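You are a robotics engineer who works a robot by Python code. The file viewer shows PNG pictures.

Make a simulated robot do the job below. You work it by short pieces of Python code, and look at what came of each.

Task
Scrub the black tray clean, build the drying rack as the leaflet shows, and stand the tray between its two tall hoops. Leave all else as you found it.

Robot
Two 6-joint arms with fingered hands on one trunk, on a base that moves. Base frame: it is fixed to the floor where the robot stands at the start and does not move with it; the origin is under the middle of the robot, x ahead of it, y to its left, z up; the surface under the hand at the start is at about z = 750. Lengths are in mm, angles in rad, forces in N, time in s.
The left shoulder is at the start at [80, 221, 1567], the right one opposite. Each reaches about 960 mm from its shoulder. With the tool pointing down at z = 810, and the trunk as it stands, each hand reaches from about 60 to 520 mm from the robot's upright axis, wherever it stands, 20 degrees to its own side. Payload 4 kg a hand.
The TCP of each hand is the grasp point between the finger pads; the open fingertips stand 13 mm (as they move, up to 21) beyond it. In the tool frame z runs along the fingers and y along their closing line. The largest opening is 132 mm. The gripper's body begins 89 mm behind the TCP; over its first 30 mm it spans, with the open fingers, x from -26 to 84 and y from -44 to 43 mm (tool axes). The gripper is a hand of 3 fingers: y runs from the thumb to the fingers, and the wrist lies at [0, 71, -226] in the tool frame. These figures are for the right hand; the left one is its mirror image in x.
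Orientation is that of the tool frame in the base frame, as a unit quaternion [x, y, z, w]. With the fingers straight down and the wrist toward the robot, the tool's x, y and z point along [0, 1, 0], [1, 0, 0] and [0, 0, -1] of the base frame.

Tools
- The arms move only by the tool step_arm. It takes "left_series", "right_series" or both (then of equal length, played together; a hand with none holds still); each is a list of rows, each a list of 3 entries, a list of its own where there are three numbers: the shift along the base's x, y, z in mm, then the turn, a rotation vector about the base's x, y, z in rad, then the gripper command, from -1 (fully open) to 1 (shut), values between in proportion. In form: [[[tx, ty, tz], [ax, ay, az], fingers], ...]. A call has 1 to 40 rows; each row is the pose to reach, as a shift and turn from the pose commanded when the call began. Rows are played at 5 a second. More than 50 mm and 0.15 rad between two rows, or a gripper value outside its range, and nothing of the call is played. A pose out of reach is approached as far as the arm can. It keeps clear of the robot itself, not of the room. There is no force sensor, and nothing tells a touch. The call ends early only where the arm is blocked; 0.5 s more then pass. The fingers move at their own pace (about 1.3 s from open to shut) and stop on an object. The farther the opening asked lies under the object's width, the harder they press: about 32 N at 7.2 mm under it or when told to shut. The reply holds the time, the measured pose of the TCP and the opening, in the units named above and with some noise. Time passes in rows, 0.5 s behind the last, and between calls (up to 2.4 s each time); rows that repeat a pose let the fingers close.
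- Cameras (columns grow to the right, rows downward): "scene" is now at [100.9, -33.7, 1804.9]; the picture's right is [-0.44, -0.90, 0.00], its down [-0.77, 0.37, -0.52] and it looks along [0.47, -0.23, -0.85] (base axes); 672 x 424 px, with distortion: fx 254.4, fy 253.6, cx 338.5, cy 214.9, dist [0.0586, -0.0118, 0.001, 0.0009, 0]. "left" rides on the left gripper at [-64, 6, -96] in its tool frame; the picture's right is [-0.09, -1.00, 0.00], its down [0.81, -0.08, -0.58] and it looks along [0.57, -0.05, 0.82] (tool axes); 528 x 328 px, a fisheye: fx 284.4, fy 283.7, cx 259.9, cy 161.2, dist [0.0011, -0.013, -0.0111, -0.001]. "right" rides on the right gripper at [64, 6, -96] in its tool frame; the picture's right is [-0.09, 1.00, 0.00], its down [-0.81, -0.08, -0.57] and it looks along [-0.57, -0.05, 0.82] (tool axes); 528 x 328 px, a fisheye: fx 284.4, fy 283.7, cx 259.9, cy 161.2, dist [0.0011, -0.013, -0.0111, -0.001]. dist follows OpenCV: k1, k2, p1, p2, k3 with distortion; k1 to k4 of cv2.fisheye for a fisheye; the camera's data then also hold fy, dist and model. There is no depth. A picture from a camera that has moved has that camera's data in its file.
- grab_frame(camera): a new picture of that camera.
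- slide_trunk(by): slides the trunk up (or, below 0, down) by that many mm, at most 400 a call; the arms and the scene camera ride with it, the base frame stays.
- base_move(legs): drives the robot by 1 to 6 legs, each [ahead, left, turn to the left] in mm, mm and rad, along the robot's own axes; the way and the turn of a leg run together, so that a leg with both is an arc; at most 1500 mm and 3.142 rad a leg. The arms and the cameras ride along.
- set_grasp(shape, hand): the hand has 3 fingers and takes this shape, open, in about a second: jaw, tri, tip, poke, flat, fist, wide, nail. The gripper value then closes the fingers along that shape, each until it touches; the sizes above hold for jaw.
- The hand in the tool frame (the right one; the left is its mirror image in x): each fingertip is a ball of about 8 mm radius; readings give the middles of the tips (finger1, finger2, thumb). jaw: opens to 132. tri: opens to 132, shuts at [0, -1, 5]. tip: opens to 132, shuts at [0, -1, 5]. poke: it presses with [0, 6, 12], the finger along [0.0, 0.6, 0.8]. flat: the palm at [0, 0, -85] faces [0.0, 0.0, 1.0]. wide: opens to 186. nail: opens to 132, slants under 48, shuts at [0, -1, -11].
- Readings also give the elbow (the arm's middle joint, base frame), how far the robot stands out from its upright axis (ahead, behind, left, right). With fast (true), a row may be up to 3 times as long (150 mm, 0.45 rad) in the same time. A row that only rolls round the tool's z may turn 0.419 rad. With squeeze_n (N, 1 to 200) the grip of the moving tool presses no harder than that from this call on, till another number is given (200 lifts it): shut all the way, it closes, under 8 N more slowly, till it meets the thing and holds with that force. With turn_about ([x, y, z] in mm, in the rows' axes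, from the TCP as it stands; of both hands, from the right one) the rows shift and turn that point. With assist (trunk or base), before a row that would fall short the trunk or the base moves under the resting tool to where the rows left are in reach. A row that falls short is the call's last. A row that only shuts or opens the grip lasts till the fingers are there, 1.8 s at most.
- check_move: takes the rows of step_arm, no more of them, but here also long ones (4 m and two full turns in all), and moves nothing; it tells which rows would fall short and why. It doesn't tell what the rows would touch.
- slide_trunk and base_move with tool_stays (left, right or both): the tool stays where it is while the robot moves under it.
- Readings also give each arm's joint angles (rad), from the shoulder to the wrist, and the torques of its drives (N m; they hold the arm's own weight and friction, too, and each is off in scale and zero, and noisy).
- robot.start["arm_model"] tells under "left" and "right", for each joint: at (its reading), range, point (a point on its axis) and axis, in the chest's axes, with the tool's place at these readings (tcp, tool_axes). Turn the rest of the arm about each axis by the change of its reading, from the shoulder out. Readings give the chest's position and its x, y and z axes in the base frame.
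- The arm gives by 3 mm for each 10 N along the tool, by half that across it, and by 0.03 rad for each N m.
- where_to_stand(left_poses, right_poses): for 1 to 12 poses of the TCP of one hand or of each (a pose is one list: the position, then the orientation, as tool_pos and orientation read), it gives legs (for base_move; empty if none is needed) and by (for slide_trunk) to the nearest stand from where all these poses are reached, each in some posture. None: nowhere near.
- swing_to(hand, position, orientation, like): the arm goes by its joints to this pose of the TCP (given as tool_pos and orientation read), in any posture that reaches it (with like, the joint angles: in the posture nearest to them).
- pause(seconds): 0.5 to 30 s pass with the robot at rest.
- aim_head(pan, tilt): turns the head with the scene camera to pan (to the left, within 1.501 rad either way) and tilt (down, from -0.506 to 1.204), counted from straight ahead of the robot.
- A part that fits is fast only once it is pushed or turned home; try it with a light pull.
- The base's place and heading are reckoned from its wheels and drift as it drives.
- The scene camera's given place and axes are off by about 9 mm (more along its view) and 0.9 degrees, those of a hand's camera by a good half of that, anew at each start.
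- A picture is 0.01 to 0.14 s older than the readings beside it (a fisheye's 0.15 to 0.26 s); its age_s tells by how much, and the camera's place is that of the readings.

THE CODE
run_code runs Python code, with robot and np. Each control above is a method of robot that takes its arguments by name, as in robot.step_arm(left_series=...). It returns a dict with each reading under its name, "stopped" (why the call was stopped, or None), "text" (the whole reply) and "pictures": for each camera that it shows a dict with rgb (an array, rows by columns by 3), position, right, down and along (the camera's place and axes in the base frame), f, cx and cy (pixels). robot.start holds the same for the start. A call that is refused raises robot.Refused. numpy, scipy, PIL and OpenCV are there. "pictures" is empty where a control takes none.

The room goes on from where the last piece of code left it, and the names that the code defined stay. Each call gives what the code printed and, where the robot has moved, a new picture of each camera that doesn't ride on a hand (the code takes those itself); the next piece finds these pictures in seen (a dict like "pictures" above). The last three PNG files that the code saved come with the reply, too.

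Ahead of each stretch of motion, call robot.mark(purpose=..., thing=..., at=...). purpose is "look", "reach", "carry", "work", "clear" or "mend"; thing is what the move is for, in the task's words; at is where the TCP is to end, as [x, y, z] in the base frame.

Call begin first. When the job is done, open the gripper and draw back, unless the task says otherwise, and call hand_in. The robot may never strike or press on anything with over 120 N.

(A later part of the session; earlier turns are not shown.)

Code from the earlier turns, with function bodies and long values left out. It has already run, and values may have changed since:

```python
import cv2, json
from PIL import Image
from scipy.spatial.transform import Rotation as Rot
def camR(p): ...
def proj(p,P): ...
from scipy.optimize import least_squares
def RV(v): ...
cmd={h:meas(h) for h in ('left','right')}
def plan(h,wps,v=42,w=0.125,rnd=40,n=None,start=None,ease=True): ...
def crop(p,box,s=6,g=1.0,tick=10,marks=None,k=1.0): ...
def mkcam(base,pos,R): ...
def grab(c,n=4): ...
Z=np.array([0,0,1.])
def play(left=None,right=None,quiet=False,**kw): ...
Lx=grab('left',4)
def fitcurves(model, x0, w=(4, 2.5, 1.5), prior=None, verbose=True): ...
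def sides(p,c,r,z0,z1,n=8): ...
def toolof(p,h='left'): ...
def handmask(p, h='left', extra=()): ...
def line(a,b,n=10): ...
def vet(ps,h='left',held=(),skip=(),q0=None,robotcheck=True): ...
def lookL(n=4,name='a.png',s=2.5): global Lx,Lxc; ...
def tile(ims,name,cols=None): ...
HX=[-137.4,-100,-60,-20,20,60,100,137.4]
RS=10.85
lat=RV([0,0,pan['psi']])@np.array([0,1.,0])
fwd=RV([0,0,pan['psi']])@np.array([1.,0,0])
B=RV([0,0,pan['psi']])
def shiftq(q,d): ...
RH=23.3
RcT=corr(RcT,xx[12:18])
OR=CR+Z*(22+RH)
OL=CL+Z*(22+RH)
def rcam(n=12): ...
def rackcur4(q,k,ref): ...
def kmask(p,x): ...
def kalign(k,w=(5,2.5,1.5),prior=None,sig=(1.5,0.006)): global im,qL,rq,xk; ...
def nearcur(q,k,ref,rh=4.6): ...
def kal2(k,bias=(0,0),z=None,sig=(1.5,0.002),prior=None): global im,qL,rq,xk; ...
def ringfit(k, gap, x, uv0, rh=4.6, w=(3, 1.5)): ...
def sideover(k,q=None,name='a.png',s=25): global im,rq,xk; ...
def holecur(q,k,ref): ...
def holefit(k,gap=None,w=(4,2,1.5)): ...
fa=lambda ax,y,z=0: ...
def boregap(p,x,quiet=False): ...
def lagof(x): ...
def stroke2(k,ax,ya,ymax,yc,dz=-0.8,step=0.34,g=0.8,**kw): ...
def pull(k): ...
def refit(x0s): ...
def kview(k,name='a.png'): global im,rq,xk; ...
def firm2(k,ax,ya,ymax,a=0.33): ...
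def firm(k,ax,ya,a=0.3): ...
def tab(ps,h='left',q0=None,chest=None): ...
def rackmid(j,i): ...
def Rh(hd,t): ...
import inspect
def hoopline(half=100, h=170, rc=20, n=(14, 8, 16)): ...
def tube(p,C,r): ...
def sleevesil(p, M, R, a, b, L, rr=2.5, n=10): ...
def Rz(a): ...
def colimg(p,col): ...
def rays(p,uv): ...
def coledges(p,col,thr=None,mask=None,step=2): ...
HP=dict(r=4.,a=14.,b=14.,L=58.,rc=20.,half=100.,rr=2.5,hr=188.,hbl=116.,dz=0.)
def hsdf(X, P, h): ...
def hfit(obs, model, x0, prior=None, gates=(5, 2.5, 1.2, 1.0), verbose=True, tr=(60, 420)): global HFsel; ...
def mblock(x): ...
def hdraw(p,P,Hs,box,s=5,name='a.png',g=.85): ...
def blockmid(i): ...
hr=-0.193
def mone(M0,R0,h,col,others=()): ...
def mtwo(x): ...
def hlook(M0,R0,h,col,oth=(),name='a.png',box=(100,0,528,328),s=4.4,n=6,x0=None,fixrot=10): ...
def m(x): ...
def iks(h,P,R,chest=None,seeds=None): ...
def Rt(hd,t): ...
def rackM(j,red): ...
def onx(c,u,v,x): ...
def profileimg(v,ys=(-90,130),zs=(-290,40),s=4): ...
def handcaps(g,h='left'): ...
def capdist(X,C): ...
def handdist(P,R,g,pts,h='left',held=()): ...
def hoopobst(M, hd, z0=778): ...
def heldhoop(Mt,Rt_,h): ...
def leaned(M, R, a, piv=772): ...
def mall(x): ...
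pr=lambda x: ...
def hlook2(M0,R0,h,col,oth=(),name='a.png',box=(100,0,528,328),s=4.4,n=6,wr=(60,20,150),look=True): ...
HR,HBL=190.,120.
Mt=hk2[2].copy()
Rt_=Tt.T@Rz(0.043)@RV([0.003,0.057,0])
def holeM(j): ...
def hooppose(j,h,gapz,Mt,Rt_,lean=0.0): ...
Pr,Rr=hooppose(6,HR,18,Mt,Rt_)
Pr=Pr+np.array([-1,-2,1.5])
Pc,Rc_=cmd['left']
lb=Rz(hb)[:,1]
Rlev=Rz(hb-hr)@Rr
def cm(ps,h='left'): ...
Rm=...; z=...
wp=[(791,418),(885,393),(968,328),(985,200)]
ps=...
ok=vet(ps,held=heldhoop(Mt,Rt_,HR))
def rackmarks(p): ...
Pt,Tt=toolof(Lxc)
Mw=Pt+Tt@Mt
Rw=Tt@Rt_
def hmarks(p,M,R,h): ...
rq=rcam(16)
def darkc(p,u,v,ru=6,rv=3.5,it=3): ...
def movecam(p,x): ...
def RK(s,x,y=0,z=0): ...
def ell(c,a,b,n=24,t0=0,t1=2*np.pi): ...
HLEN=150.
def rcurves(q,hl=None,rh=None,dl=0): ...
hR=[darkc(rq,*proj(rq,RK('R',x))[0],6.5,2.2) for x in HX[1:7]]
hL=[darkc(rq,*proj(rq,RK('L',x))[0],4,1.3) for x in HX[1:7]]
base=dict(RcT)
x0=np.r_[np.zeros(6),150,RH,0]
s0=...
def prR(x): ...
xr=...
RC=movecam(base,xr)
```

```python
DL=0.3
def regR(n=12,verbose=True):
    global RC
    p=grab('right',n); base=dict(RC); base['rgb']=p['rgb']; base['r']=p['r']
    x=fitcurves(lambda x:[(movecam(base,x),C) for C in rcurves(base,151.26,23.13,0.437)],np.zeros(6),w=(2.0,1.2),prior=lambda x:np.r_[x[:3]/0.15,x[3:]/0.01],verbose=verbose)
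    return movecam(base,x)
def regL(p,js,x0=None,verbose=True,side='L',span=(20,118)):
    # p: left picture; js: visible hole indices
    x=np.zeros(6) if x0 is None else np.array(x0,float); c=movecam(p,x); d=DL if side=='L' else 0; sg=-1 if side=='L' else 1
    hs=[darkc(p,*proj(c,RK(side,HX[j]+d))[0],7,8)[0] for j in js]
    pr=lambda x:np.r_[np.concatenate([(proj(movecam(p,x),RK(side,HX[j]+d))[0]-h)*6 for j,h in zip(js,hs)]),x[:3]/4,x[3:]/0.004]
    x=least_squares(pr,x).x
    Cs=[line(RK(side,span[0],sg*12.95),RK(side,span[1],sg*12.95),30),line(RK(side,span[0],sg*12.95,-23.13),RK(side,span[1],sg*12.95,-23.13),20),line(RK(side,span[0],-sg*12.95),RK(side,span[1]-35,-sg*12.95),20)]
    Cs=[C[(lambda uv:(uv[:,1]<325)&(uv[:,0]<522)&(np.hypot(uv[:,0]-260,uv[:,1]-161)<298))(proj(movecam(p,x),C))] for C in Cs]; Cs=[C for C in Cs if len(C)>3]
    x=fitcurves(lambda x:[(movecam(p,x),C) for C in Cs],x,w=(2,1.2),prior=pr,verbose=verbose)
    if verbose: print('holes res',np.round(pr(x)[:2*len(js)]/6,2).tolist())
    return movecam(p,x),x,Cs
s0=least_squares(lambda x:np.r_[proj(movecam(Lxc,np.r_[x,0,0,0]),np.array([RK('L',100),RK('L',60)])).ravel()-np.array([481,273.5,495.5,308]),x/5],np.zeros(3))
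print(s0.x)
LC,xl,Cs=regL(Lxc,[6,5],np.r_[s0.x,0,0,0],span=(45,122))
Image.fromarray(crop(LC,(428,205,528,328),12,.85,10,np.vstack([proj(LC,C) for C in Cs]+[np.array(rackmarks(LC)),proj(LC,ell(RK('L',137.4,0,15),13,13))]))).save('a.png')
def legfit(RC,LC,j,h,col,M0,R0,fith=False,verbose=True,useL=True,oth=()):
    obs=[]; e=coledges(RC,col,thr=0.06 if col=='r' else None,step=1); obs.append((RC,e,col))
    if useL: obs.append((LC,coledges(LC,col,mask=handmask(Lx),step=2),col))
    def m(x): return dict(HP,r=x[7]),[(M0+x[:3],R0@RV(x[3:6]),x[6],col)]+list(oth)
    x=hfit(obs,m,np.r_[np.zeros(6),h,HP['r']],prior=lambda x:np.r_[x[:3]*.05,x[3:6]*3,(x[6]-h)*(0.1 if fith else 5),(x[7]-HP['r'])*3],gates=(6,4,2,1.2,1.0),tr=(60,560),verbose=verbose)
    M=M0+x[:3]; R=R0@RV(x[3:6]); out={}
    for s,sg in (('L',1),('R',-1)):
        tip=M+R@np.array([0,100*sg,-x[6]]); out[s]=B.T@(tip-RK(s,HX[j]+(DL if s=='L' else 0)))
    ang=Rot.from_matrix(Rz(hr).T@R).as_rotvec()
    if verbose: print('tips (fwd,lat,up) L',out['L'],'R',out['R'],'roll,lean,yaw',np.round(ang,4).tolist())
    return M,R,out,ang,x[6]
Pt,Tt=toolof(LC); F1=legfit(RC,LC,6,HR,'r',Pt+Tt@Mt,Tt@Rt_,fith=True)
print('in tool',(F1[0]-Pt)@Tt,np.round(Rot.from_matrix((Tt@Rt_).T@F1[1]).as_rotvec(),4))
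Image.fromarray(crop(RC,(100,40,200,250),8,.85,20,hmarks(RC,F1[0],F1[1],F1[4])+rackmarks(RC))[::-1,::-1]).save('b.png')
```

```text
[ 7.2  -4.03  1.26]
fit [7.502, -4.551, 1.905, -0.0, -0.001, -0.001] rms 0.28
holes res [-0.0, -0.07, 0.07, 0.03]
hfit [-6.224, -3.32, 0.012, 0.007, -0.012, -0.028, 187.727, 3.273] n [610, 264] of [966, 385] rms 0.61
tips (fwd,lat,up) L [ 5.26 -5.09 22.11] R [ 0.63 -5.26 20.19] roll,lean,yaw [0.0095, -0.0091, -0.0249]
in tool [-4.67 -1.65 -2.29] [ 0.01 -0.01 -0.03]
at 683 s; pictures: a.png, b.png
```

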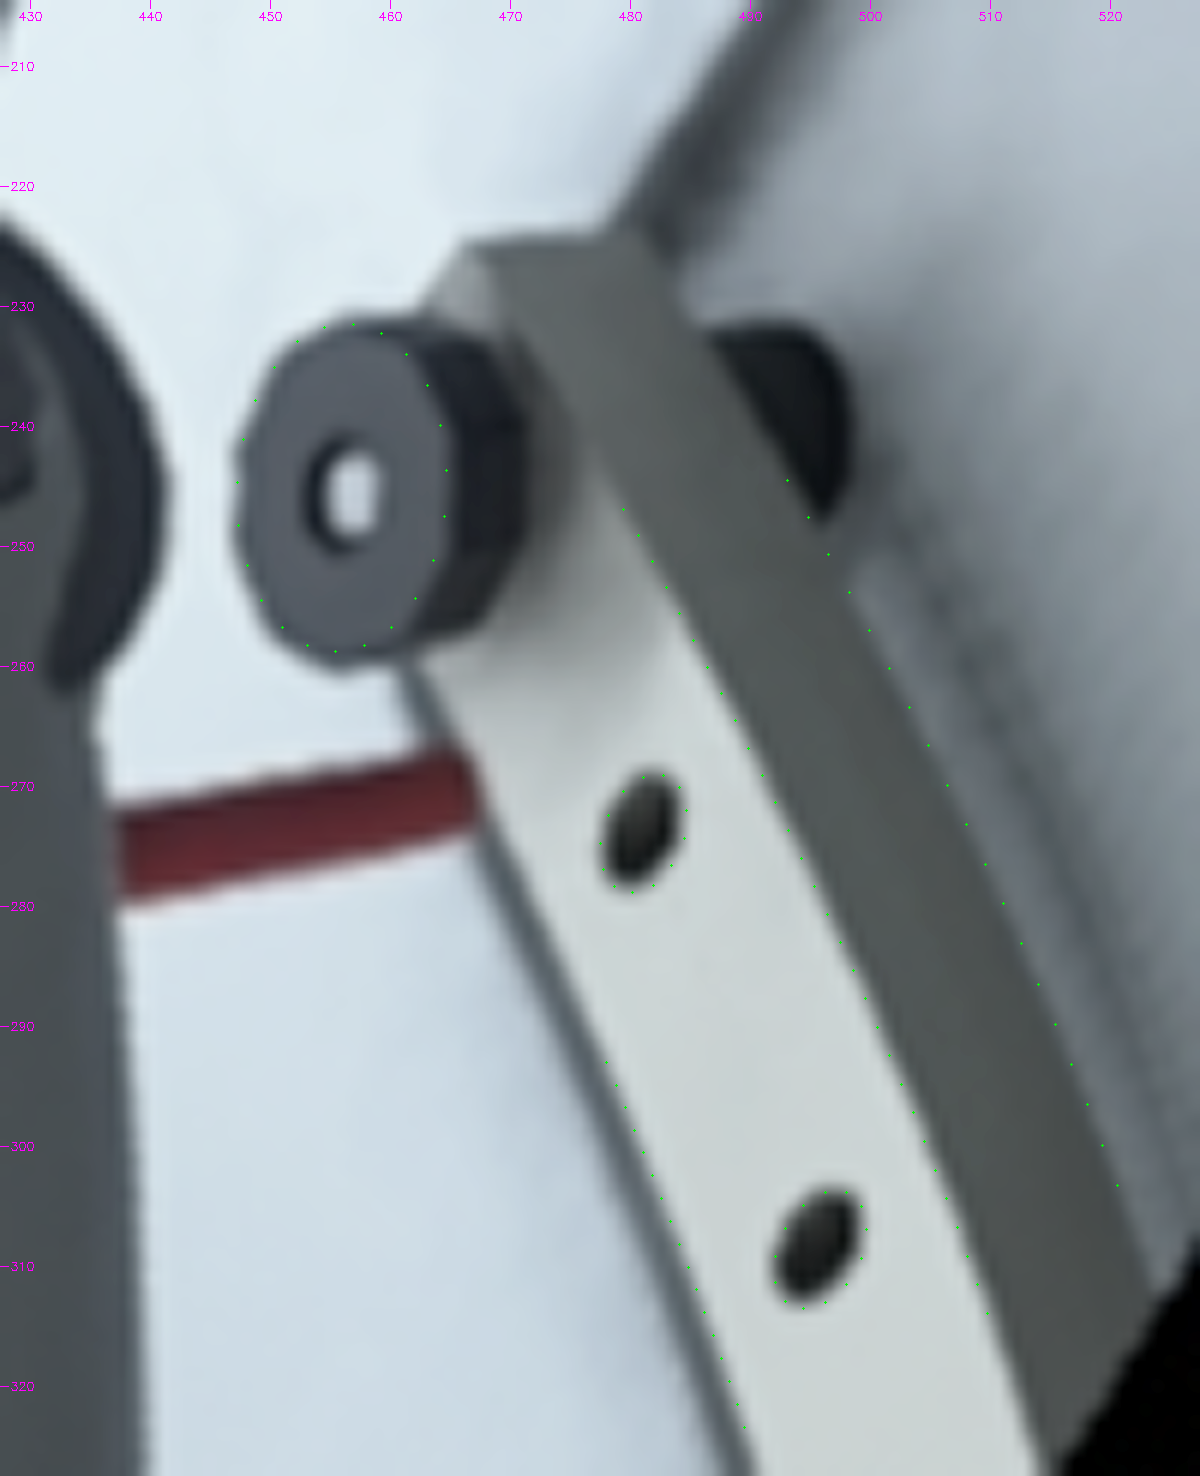

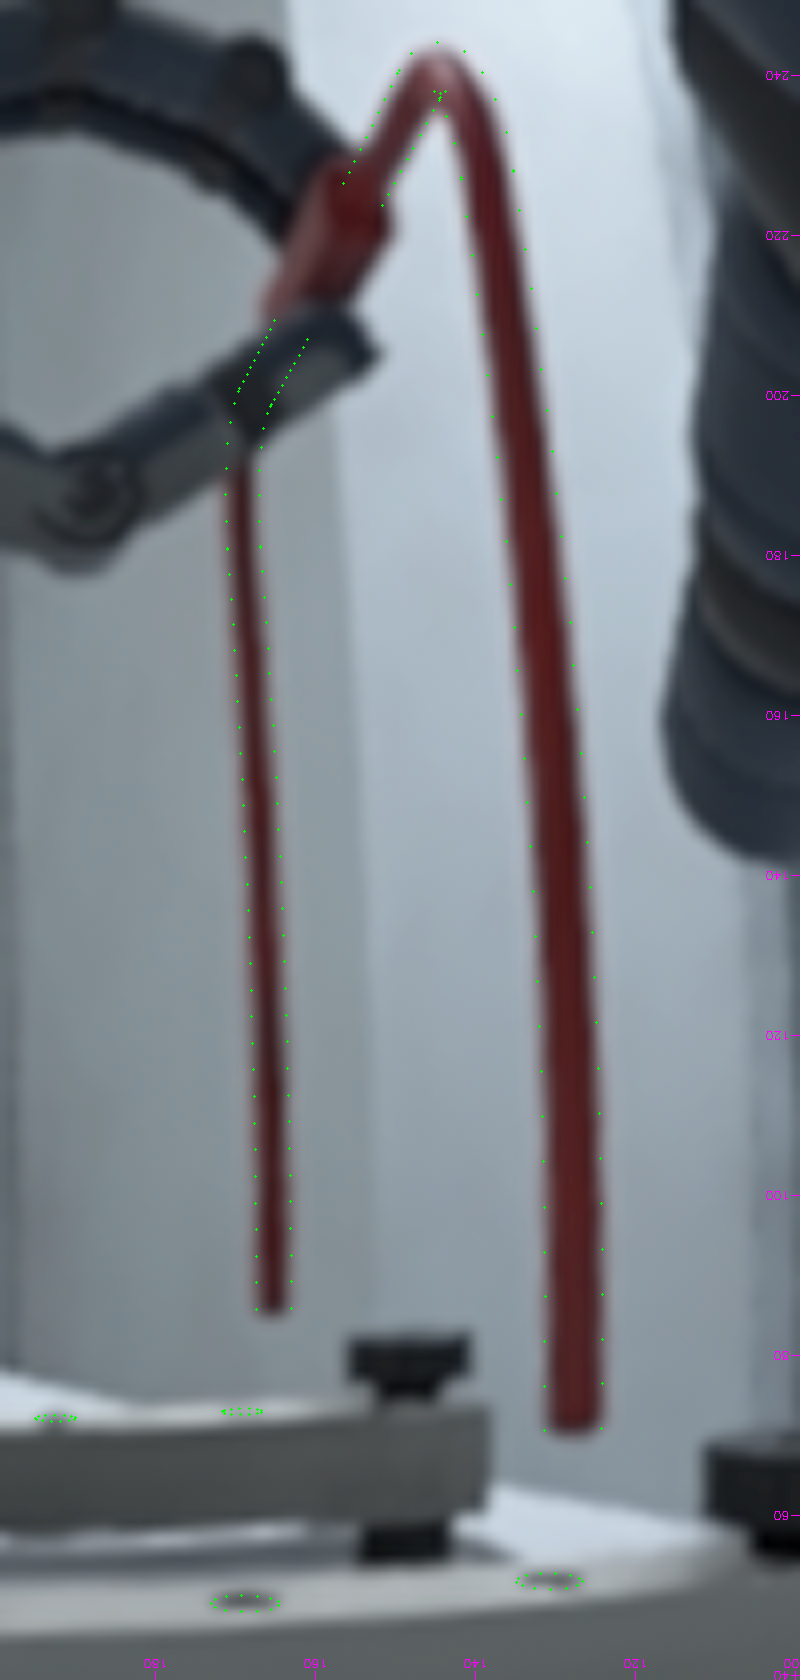

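```python
def hsdf(X,P,h):
    if isinstance(h,tuple): h,dr=h
    else: dr=0
    x=X[...,0]; y=np.abs(X[...,1]); z=X[...,2]; cy=P['half']-P['rc']; qy=y-cy; qz=z+P['rc']
    d=np.hypot(np.maximum(qy,0),np.maximum(qz,0))+np.minimum(np.maximum(qy,qz),0)-P['rc']
    t=np.sqrt(d*d+x*x)-P['r']; lo=-h-z; t=np.where(lo>0,np.hypot(np.maximum(t,0),lo),np.maximum(t,lo))
    q=np.stack([np.abs(x)-P['a']/2,y-P['L']/2,np.abs(z-P['dz'])-P['b']/2],-1)+P['rr']
    s=np.linalg.norm(np.maximum(q,0),axis=-1)+np.minimum(q.max(-1),0)-P['rr']
    return np.minimum(t,s)-dr
def legfit(RC,LC,j,h,col,M0,R0,fith=False,verbose=True,oth=(),side='L',wrot=40,Lraw=None,hgate=None):
    e=coledges(RC,col,thr=0.06 if col=='r' else 0.1,step=1)
    C=np.vstack([M0+c@R0.T for c in hoopline(100,h,HP['rc'],(60,12,20)).values()]); uv=proj(RC,C); e=e[np.linalg.norm(e[:,None]-uv[None],axis=2).min(1)<11]
    obs=[(RC,e,'A')]
    if LC is not None: obs.append((LC,coledges(LC,col,mask=handmask(Lraw or Lx),step=2),'B'))
    sg0=1 if side=='L' else -1
    def m(x):
        M=M0+x[:3]; R=R0@RV(x[3:6]); tip=M+R@np.array([0,100*sg0,-x[6]]); Q=RV(x[9:12])
        return HP,[(M,R,(x[6],x[7]),'A'),(tip+Q@(M-tip),Q@R,(x[6],x[8]),'B')]+[(o[0],o[1],(o[2],x[7]),'A') for o in oth]+[(o[0]+x[12:15],o[1],o[2],'B') for o in oth]
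    x=hfit(obs,m,np.r_[np.zeros(6),h,0,0,np.zeros(6)],prior=lambda x:np.r_[x[:3]*.05,x[3:6]*3,(x[6]-h)*(0.1 if fith else 5),x[7:9]*1,x[9:12]*wrot,x[12:15]*.1],gates=(6,4,2,1.2,1.0),tr=(60,560),verbose=verbose)
    M=M0+x[:3]; R=R0@RV(x[3:6]); out={}
    for s,sg in (('L',1),('R',-1)):
        tip=M+R@np.array([0,100*sg,-x[6]]); out[s]=B.T@(tip-RK(s,HX[j]+(DL if s=='L' else 0)))
    ang=Rot.from_matrix(Rz(hr).T@R).as_rotvec()
    if verbose: print('tips (fwd,lat,up) L',out['L'],'R',out['R'],'roll,lean,yaw',np.round(ang,4).tolist())
    return M,R,out,ang,x[6],m(x)[1][1]
print(B,hr,np.arctan2(fwd[1],fwd[0]))
hr=float(np.arctan2(fwd[1],fwd[0]))
F1=legfit(RC,LC,6,HR,'r',Pt+Tt@Mt,Tt@Rt_,fith=True)
print('in tool',(F1[5][0]-Pt)@Tt,np.round(Rot.from_matrix((Tt@Rt_).T@F1[5][1]).as_rotvec(),4))
Image.fromarray(crop(RC,(100,40,200,250),8,.85,20,hmarks(RC,F1[0],F1[1],F1[4])+rackmarks(RC))[::-1,::-1]).save('b.png')
Image.fromarray(crop(LC,(200,0,528,328),5,.85,20,hmarks(LC,F1[5][0],F1[5][1],F1[4])+rackmarks(LC))).save('a.png')
```

```text
[[ 0.98  0.19  0.  ]
 [-0.19  0.98 -0.  ]
 [-0.    0.    1.  ]] -0.193 -0.1931826530893364
hfit [-5.077, 0.158, 0.181, 0.003, -0.015, -0.024, 189.09, -0.515, -0.259, 0.007, 0.01, 0.003, 0.0, 0.0, 0.0] n [602, 317] of [610, 385] rms 0.42
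tips (fwd,lat,up) L [ 5.9  -2.1  20.57] R [ 2.03 -2.29 19.34] roll,lean,yaw [0.006, -0.0121, -0.0209]
in tool [-1.92 -1.85  0.67] [ 0.01 -0.   -0.02]
at 683 s; pictures: b.png, a.png
```

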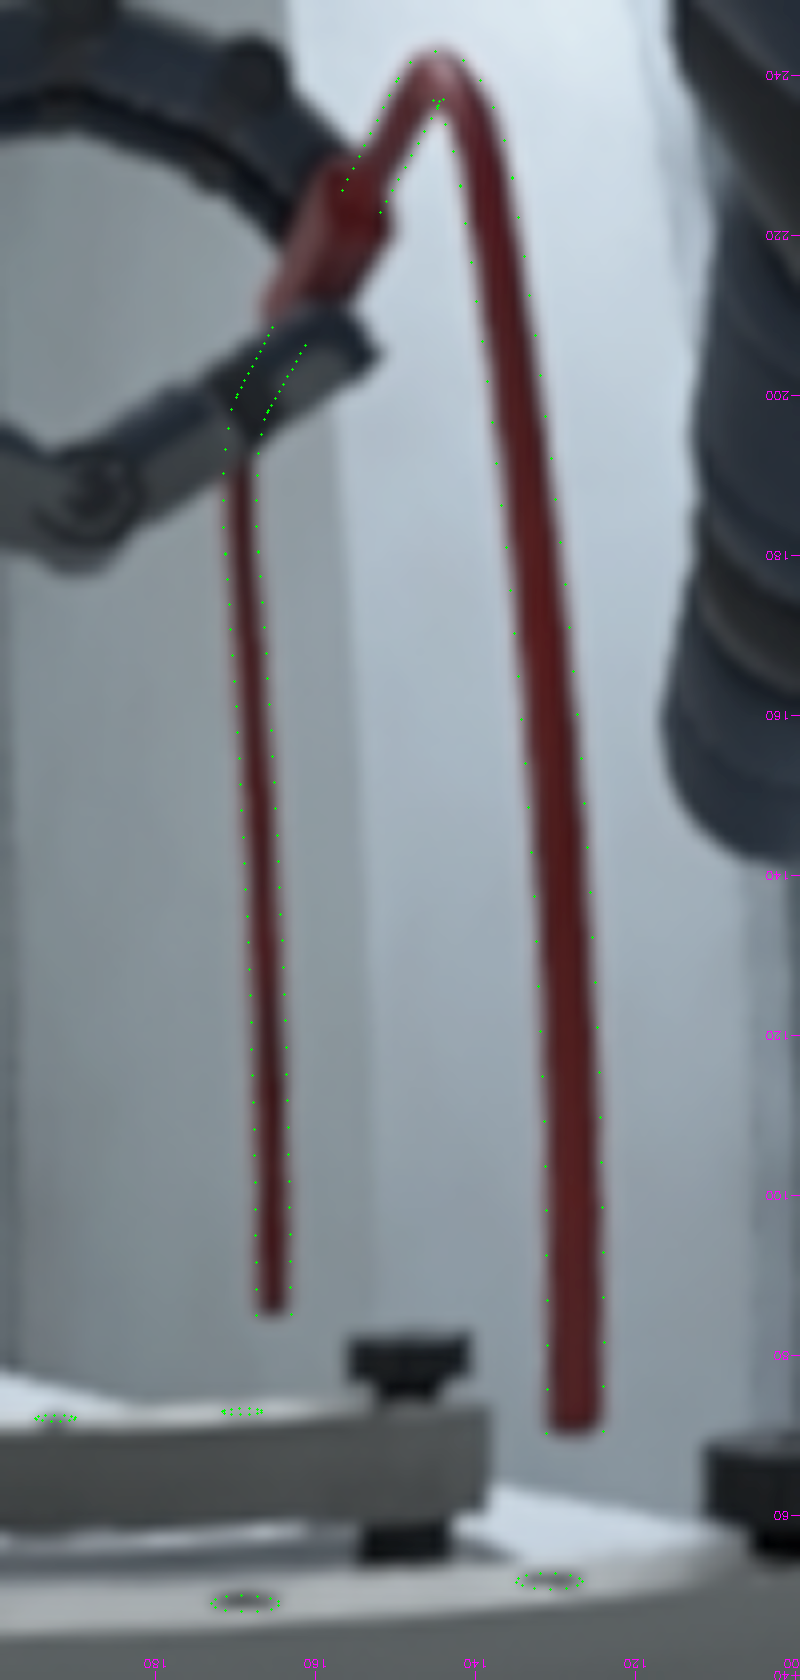

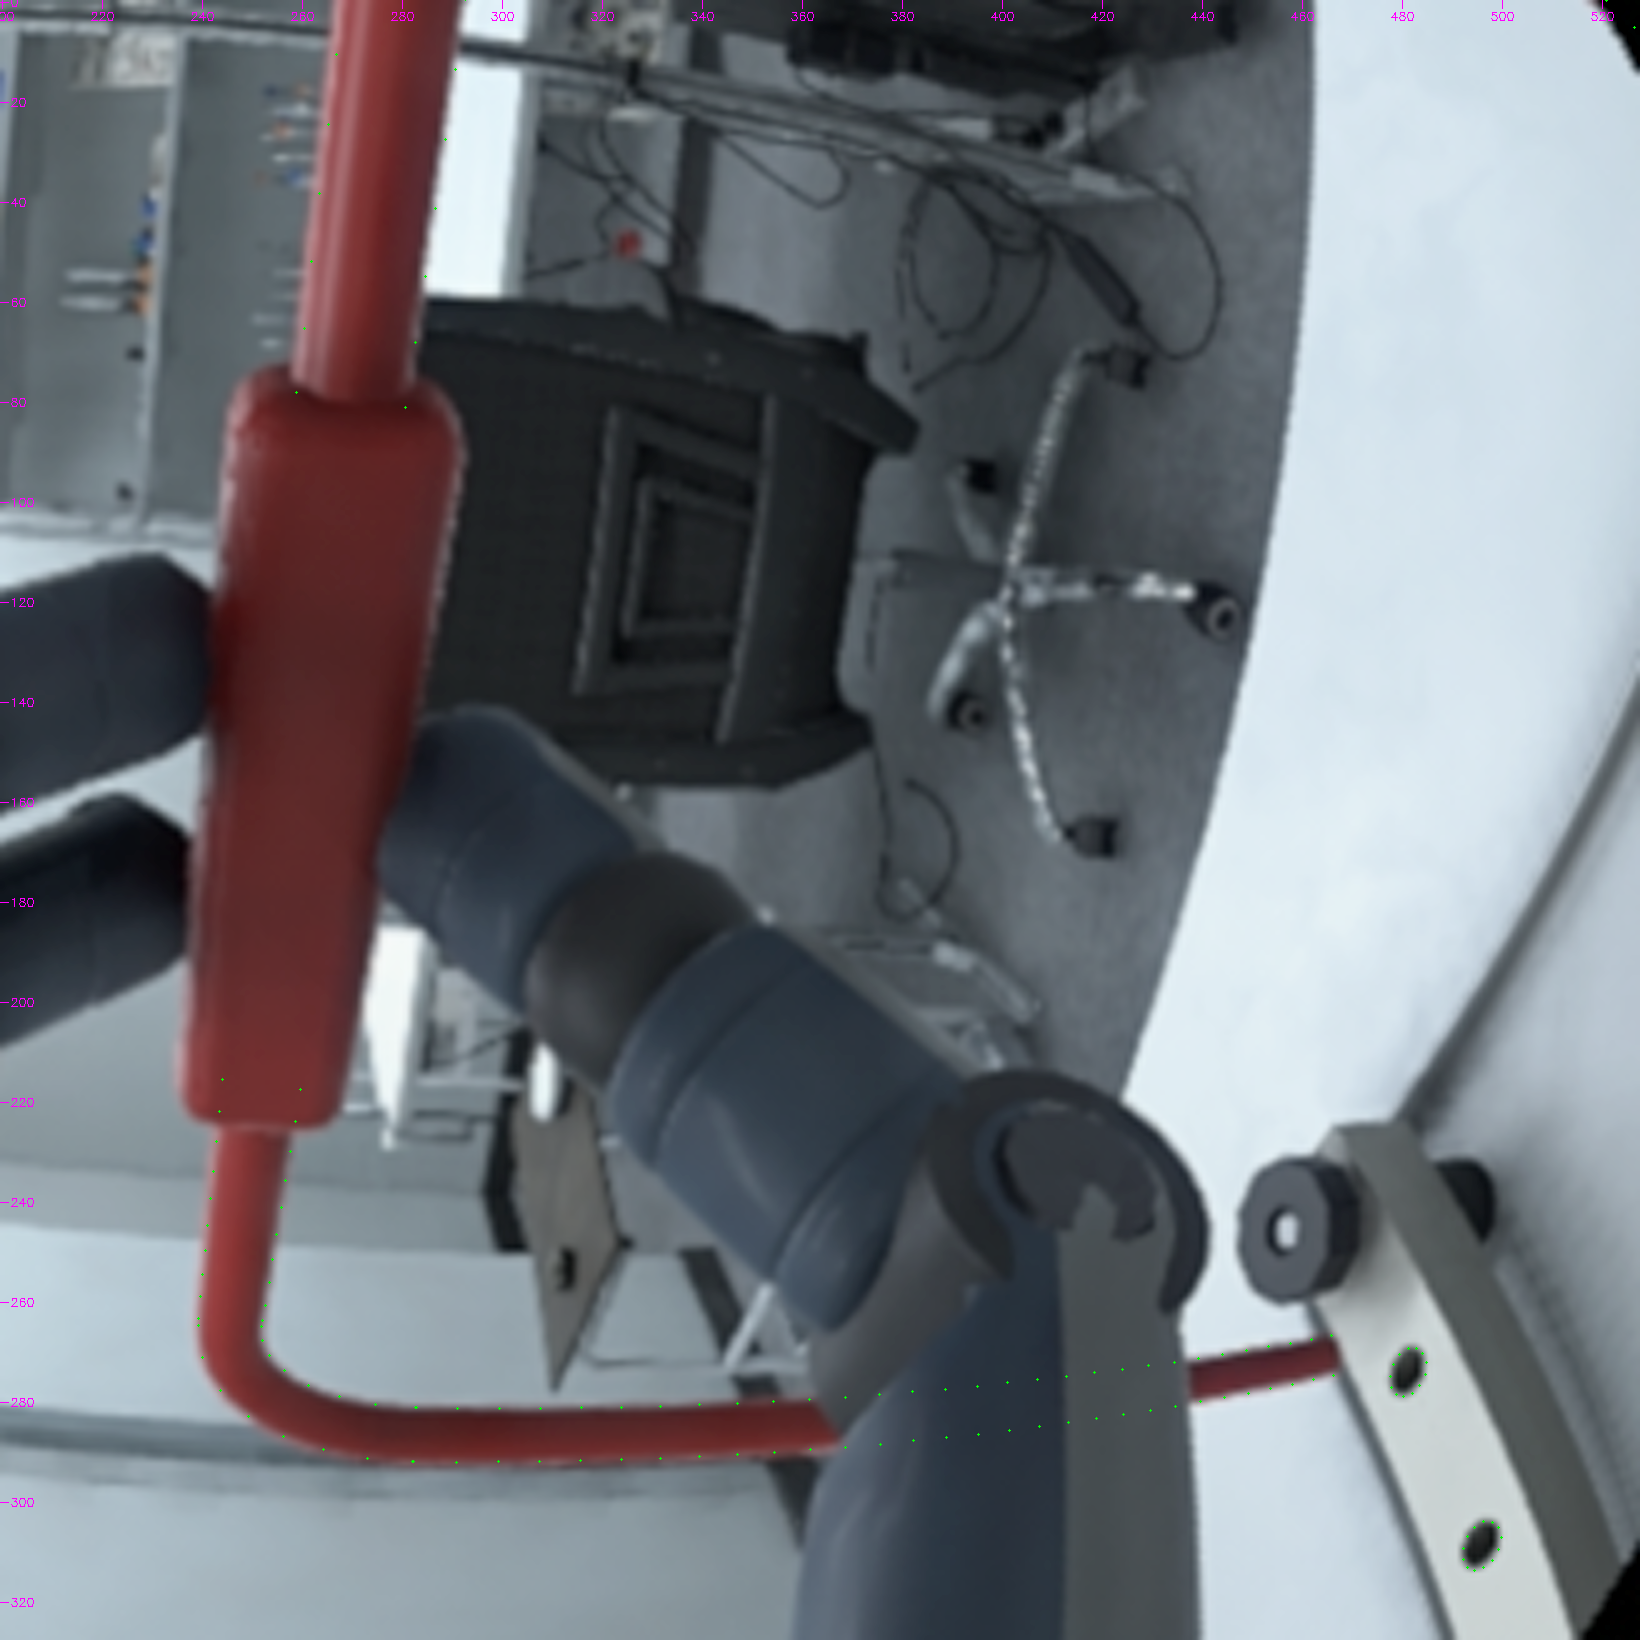

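```python
def tipfit(RC,LC,F,j,col,side='L',Lraw=None,verbose=True,L=40,pl=0.02):
    M,R,_,_,h=F[:5]; sg0=1 if side=='L' else -1; obs=[]
    def near(p,e,M,R,sgs):
        C=np.vstack([M+line(np.array([0,100*s,-h-2.]),np.array([0,100*s,-h+L]),30)@R.T for s in sgs]); uv=proj(p,C); return e[np.linalg.norm(e[:,None]-uv[None],axis=2).min(1)<7]
    obs.append((RC,near(RC,coledges(RC,col,thr=0.06 if col=='r' else 0.1,step=1),M,R,(1,-1)),'A'))
    if LC is not None: obs.append((LC,near(LC,coledges(LC,col,thr=0.08,step=1),*F[5][:2],(sg0,)),'B'))
    tip0=M+R@np.array([0,100*sg0,-h])
    def m(x):
        Rn=R@RV([x[3],0,x[4]]); tip=tip0+B@x[:3]; Rb=F[5][1]
        return HP,[(tip-Rn@np.array([0,100*sg0,-h]),Rn,(h,x[5]),'A'),(tip-Rb@np.array([0,100*sg0,-h]),Rb,(h,x[6]),'B')]
    x=hfit(obs,m,np.r_[np.zeros(5),-.4,-.2],prior=lambda x:np.r_[x[:3]*np.array([.02,pl,.02]),x[3:5],x[5:]*.3],gates=(3,1.5,1.0),tr=(100,560),verbose=verbose)
    M2,R2=m(x)[1][0][:2]; out={s:B.T@(M2+R2@np.array([0,100*sg,-h])-RK(s,HX[j]+(DL if s=='L' else 0))) for s,sg in (('L',1),('R',-1))}
    print('local tips (fwd,lat,up) L',out['L'],'R',out['R']); return out
T1=tipfit(RC,LC,F1,6,'r')
Image.fromarray(crop(LC,(428,245,508,300),16,.85,10,HFsel[1][3])).save('a.png')
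```

```text
hfit [-0.218, -0.494, 1.197, 0.005, -0.0, -0.386, -0.278] n [152, 61] of [152, 65] rms 0.19
local tips (fwd,lat,up) L [ 5.68 -2.59 21.77] R [ 1.74 -2.77 19.45]
at 683 s; pictures: a.png
```

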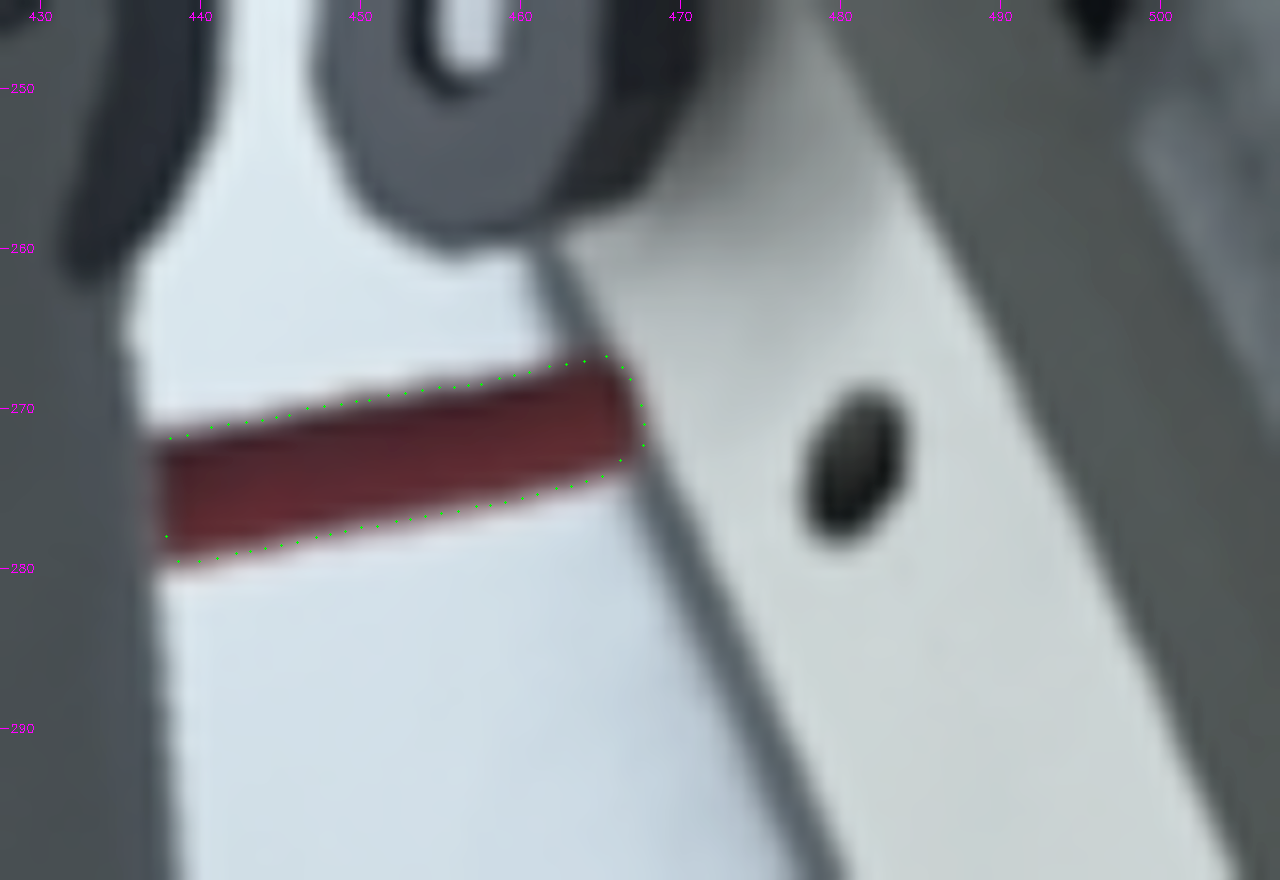

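```python
def tipmove(Mt,Rt_,h,dtip,drot,pose=None):
    # shift the midpoint of the leg tips by dtip (fwd,lat,up) and turn about it by drot (about fwd,lat,up)
    P,R=(pose or cmd['left'])[:2]; t=P+R@(Mt+Rt_@np.array([0,0,-h])); Q=RV(B@np.array(drot,float))
    return t+B@np.array(dtip,float)+Q@(P-t),Q@R
HR=189.
Pn,Rn=tipmove(Mt,Rt_,HR,[-3.8,2.5,-14],[-0.007,0.012,0.020])
ps=plan('left',[(Pn,Rn,1.0)],v=7); print(len(ps),Pn)
robot.mark(purpose='carry',thing='first red hoop',at=list(np.round(Pn-Z*20)))
play(left=ps)
def measure(j,h,col,xl0,js,span,Mt,Rt_,name='a.png',oth=(),side='L'):
    global RC,LC,xl,FF
    lookL(8,None); RC=regR(12,verbose=False)
    LC,xl,Cs=regL(Lxc,js,xl0,span=span,side=side); Pt,Tt=toolof(LC)
    FF=legfit(RC,LC,j,h,col,Pt+Tt@Mt,Tt@Rt_,oth=oth,side=side); T=tipfit(RC,LC,FF,j,col,side=side)
    u,v=proj(LC,RK(side,HX[j]))[0]; a=crop(LC,(min(u-45,448),v-28,min(u+35,528),v+28),10,.85,10,hmarks(LC,FF[5][0],FF[5][1],h)+rackmarks(LC))
    u=proj(RC,np.array([RK('L',HX[j]),RK('R',HX[j])]))[:,0].mean(); b=crop(RC,(u-40,40,u+40,96),10,.85,0,None)[::-1,::-1]
    if name: Image.fromarray(tile([a,np.ascontiguousarray(b)],2) if False else np.hstack([cv2.resize(a,(800,560)),cv2.resize(np.ascontiguousarray(b),(800,560))])).save(name)
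    return T
T1=measure(6,HR,'r',xl,[6,5],(45,122),Mt,Rt_)
```

```text
4 [ 924.33   95.36 1000.82]
left t 683.7 pos [ 921.6   95.7 1001. ] err [-2.73  0.34  0.18] rot [-0.0, -0.001, 0.003] gap 12.7 q [-0.31 -0.38  0.    1.64 -0.6  -0.53  0.81] tq [-0.07  2.17  0.59  5.48 -0.44  0.68 -0.02]
cam-cmd [-0.76  1.43 -1.84] [[-11.1, 13.3, 5.4], [11.9, 13.1, 5.1], [-0.2, -14.9, 4.2]] 12.7
fit [8.24, -2.165, 2.574, 0.0, 0.001, -0.005] rms 1.55
holes res [2.22, -0.01, -0.08, -0.0]
hfit [-2.847, 3.165, 2.019, -0.014, -0.008, -0.021, 189.037, -0.467, -0.268, 0.023, 0.0, -0.0, 0.0, 0.0, 0.0] n [589, 316] of [602, 383] rms 0.42
tips (fwd,lat,up) L [2.27 0.54 7.05] R [ 1.46  0.35 11.33] roll,lean,yaw [-0.0214, 0.0013, -0.0056]
hfit [0.109, 0.228, 0.949, 0.015, -0.001, -0.36, -0.236] n [152, 60] of [152, 64] rms 0.23
local tips (fwd,lat,up) L [2.38 0.77 8.  ] R [1.31 0.54 9.36]
at 684 s; pictures: scene, a.png
```

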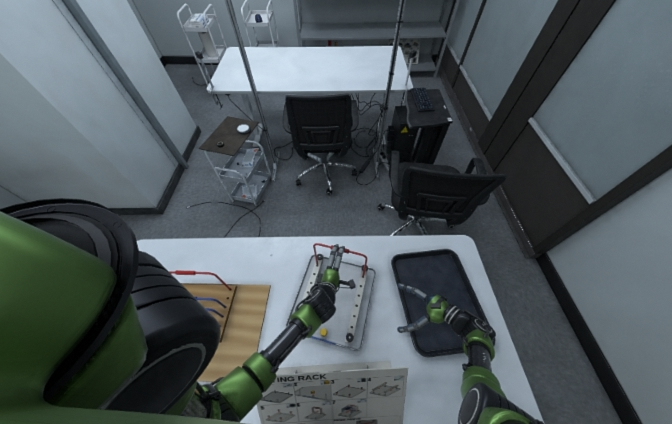

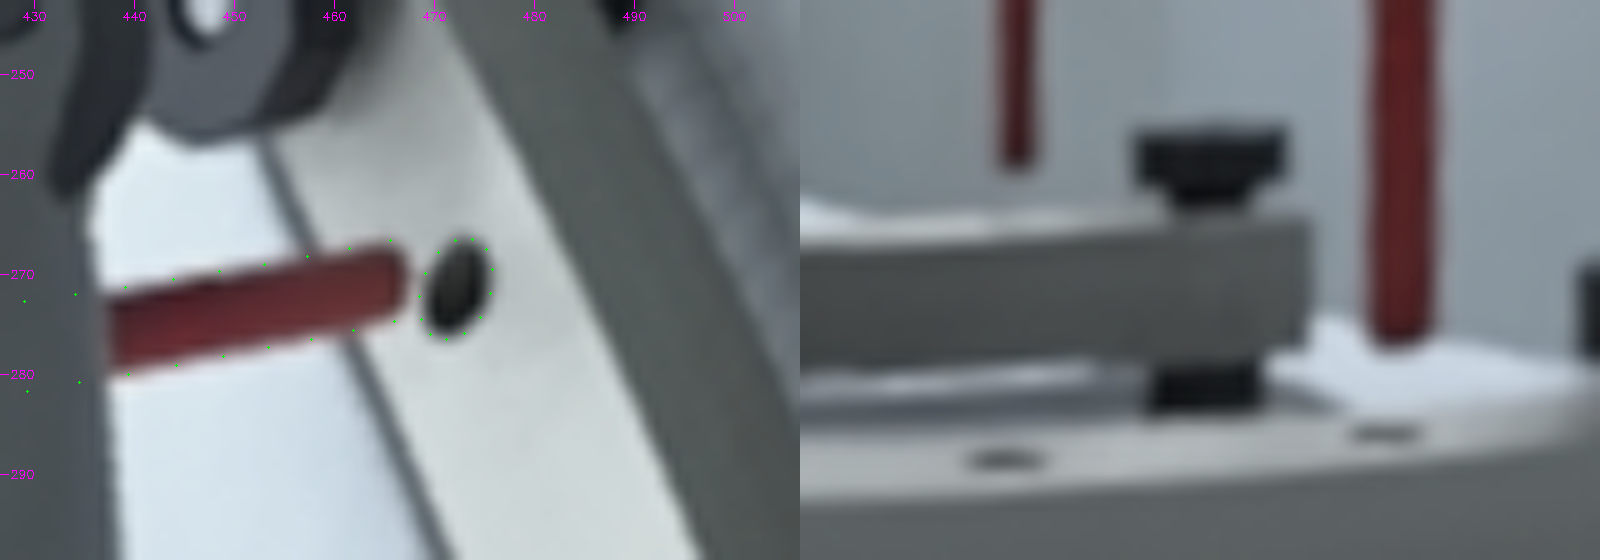

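```python
def darkc2(p,u,v,ru=7,rv=8,it=3):
    im=p['rgb'].astype(float); g=im.mean(2); col=(np.abs(im[...,0]-im[...,2])/(im.sum(2)+30)>0.09)|((im[...,0]-im[...,1])/(im.sum(2)+30)>0.06)
    col=cv2.morphologyEx(col.astype(np.uint8),cv2.MORPH_OPEN,np.ones((3,3),np.uint8)); col=cv2.dilate(col,np.ones((3,3),np.uint8))>0
    for _ in range(it):
        U,V=np.meshgrid(np.arange(int(u-ru-1),int(u+ru+3)),np.arange(int(v-rv-1),int(v+rv+3))); ok=(U>=0)&(V>=0)&(U<g.shape[1])&(V<g.shape[0]); U=U[ok]; V=V[ok]
        k=(np.hypot((U-u)/ru,(V-v)/rv)<=1)&~col[V,U]; bg=np.percentile(g[V[k],U[k]],75); lo=g[V[k],U[k]].min(); w=np.clip(bg-g[V,U]-0.3*(bg-lo),0,0.4*(bg-lo))*k
        u,v=(w*U).sum()/w.sum(),(w*V).sum()/w.sum()
    return np.array([u,v]),bg-lo
def regL(p,js,x0=None,verbose=True,side='L',span=(20,118),jleg=None):
    x=np.zeros(6) if x0 is None else np.array(x0,float); c=movecam(p,x); d=DL if side=='L' else 0; sg=-1 if side=='L' else 1
    hs=[darkc2(p,*proj(c,RK(side,HX[j]+d))[0],6.5,8)[0] for j in js]
    pr=lambda x:np.r_[np.concatenate([(proj(movecam(p,x),RK(side,HX[j]+d))[0]-h)*4 for j,h in zip(js,hs)]),x[:3]/4,x[3:]/0.006]
    x=least_squares(pr,x,loss='soft_l1').x
    Cs=[line(RK(side,span[0],sg*12.95),RK(side,span[1],sg*12.95),30),line(RK(side,span[0],sg*12.95,-23.13),RK(side,span[1],sg*12.95,-23.13),20),line(RK(side,span[0],-sg*12.95),RK(side,span[1]-35,-sg*12.95),20)]
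    Cs=[C[(lambda uv:(uv[:,1]<325)&(uv[:,0]<522)&(np.hypot(uv[:,0]-260,uv[:,1]-161)<298))(proj(movecam(p,x),C))] for C in Cs]; Cs=[C for C in Cs if len(C)>3]
    x=fitcurves(lambda x:[(movecam(p,x),C) for C in Cs],x,w=(2,1.2),prior=pr,verbose=verbose)
    if verbose: print('holes res',np.round(pr(x)[:2*len(js)]/4,2).tolist())
    return movecam(p,x),x,Cs
T1=measure(6,HR,'r',xl,[6,5],(45,122),Mt,Rt_)
```

```text
cam-cmd [-0.76  1.43 -1.84] [[-11.1, 13.3, 5.4], [11.9, 13.1, 5.1], [-0.2, -14.9, 4.2]] 12.7
fit [7.788, -3.249, 3.91, 0.0, -0.0, -0.003] rms 0.28
holes res [-0.01, -0.04, -0.0, 0.04]
hfit [-3.694, 1.428, 0.925, -0.003, -0.011, -0.024, 189.018, -0.481, -0.252, 0.013, 0.004, 0.005, 0.0, 0.0, 0.0] n [597, 318] of [608, 384] rms 0.39
tips (fwd,lat,up) L [ 2.2  -0.19  8.51] R [ 1.16 -0.41 10.54] roll,lean,yaw [-0.0102, -0.0021, -0.0067]
hfit [0.086, 0.285, 0.657, 0.009, -0.001, -0.373, -0.221] n [152, 60] of [152, 64] rms 0.23
local tips (fwd,lat,up) L [2.28 0.1  9.17] R [ 1.13 -0.13  9.5 ]
at 684 s; pictures: a.png
```

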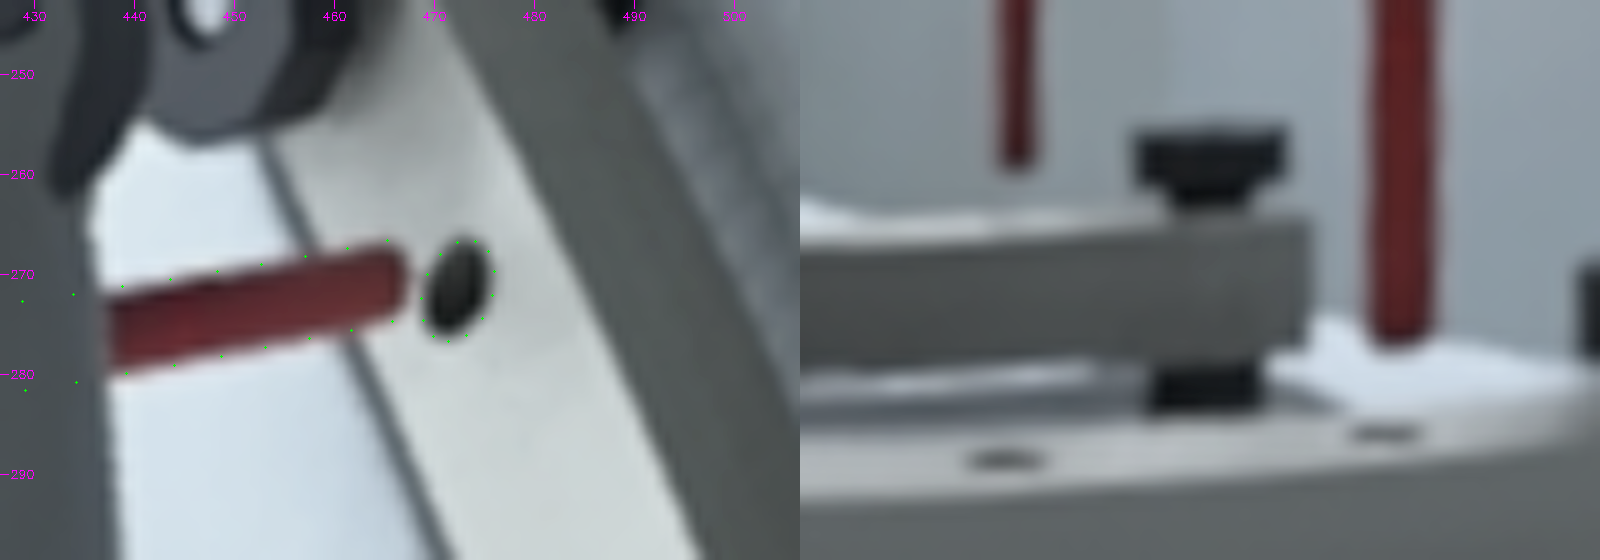

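```python
Pn,Rn=tipmove(Mt,Rt_,HR,[-1.7,0,-6.3],[0,0.0,0.0058])
robot.mark(purpose='carry',thing='first red hoop',at=list(np.round(Pn-Z*17)))
play(left=plan('left',[(Pn,Rn,1.0)],v=4))
T1=measure(6,HR,'r',xl,[5],(45,122),Mt,Rt_)
```

```text
left t 684.9 pos [920.4  96.2 993.7] err [-2.25  0.52 -0.82] rot [0.001, -0.002, 0.006] gap 12.7 q [-0.32 -0.37  0.    1.61 -0.64 -0.53  0.87] tq [-0.55  2.2   0.6   5.44 -0.54  0.55 -0.01]
cam-cmd [-1.22  0.8  -1.28] [[-11.1, 13.3, 5.4], [11.9, 13.1, 5.1], [-0.2, -14.9, 4.2]] 12.7
fit [7.619, -3.215, 1.809, 0.0, -0.0, -0.002] rms 0.26
holes res [0.03, -0.02]
hfit [-3.609, 0.75, 0.485, 0.001, -0.01, -0.023, 189.057, -0.479, -0.219, 0.008, 0.004, 0.01, 0.0, 0.0, 0.0] n [600, 333] of [610, 382] rms 0.39
tips (fwd,lat,up) L [-1.06 -0.09  0.86] R [ 0.1  -0.32  1.55] roll,lean,yaw [-0.0034, -0.0017, 0.0043]
hfit [0.114, 0.392, -1.889, -0.004, 0.0, -0.359, -0.197] n [151, 63] of [151, 67] rms 0.28
local tips (fwd,lat,up) L [-0.95  0.31 -1.02] R [0.27 0.08 0.49]
at 685 s; pictures: scene, a.png
```

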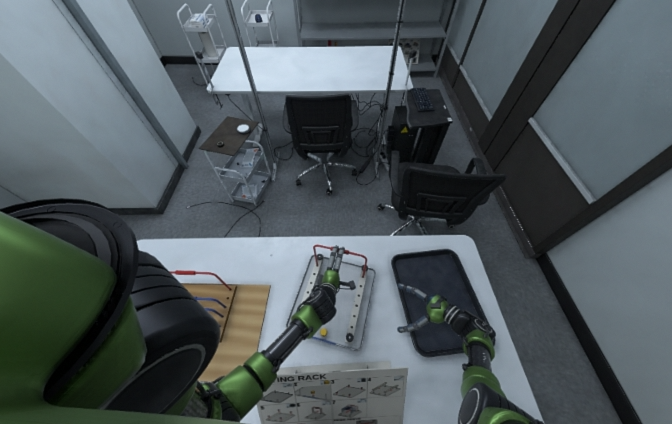

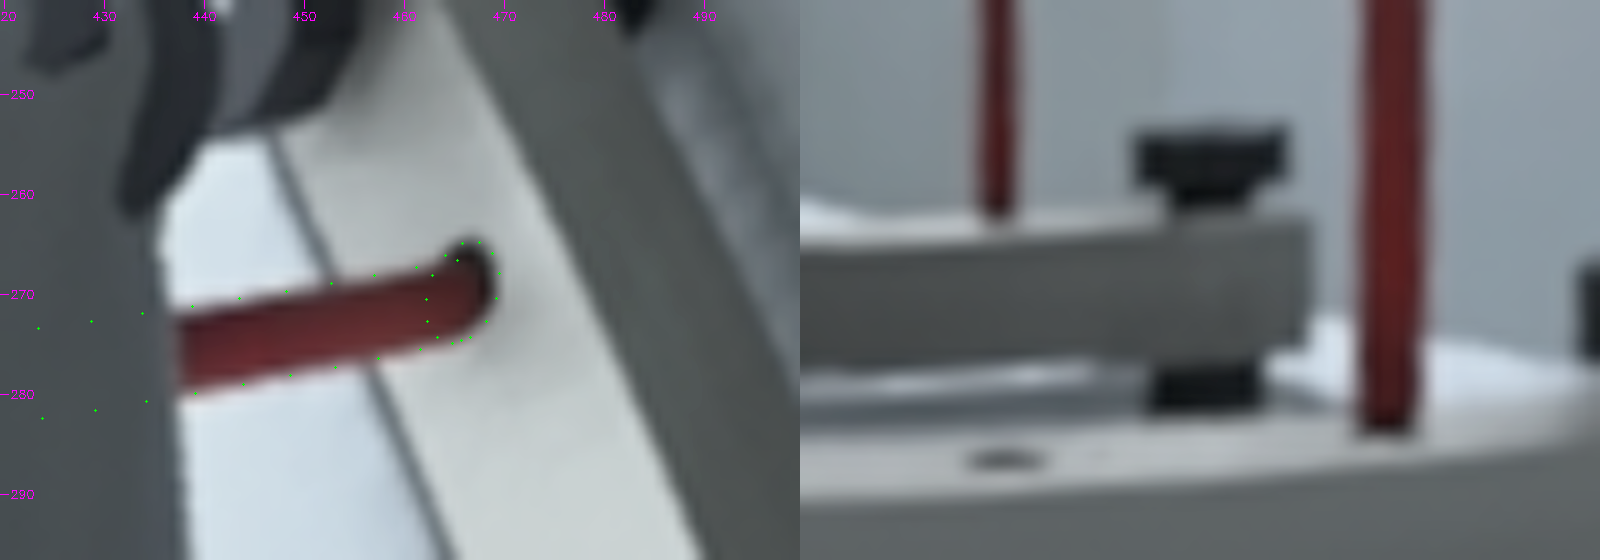

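```python
Pn,Rn=tipmove(Mt,Rt_,HR,[0.5,0,-0.3],[0.002,0.0,-0.0045])
play(left=[(Pn,Rn,1.0)])
T1=measure(6,HR,'r',xl,[5],(45,122),Mt,Rt_)
```

```text
left t 685.1 pos [920.4  96.  993.6] err [-2.67  0.79 -0.62] rot [-0.0, -0.001, 0.01] gap 12.7 q [-0.32 -0.37  0.    1.61 -0.64 -0.53  0.87] tq [-0.28  2.09  0.57  5.55 -0.44  0.6  -0.05]
cam-cmd [-1.54  1.17 -1.09] [[-11.1, 13.3, 5.4], [11.9, 13.1, 5.1], [-0.2, -14.9, 4.2]] 12.7
fit [7.363, -3.865, 1.62, 0.0, -0.0, -0.002] rms 0.26
holes res [0.05, -0.02]
hfit [-3.713, 0.495, 0.382, 0.002, -0.01, -0.023, 189.032, -0.477, -0.229, 0.007, 0.004, 0.008, 0.0, 0.0, 0.0] n [605, 333] of [614, 383] rms 0.39
tips (fwd,lat,up) L [-1.15 -0.85  0.64] R [-0.01 -1.09  1.04] roll,lean,yaw [-0.002, -0.0014, 0.0042]
hfit [-0.107, -0.087, 0.002, 0.002, 0.0, -0.361, -0.204] n [150, 61] of [150, 65] rms 0.23
local tips (fwd,lat,up) L [-1.26 -0.94  0.65] R [-0.1  -1.18  0.55]
at 685 s; pictures: scene, a.png
```

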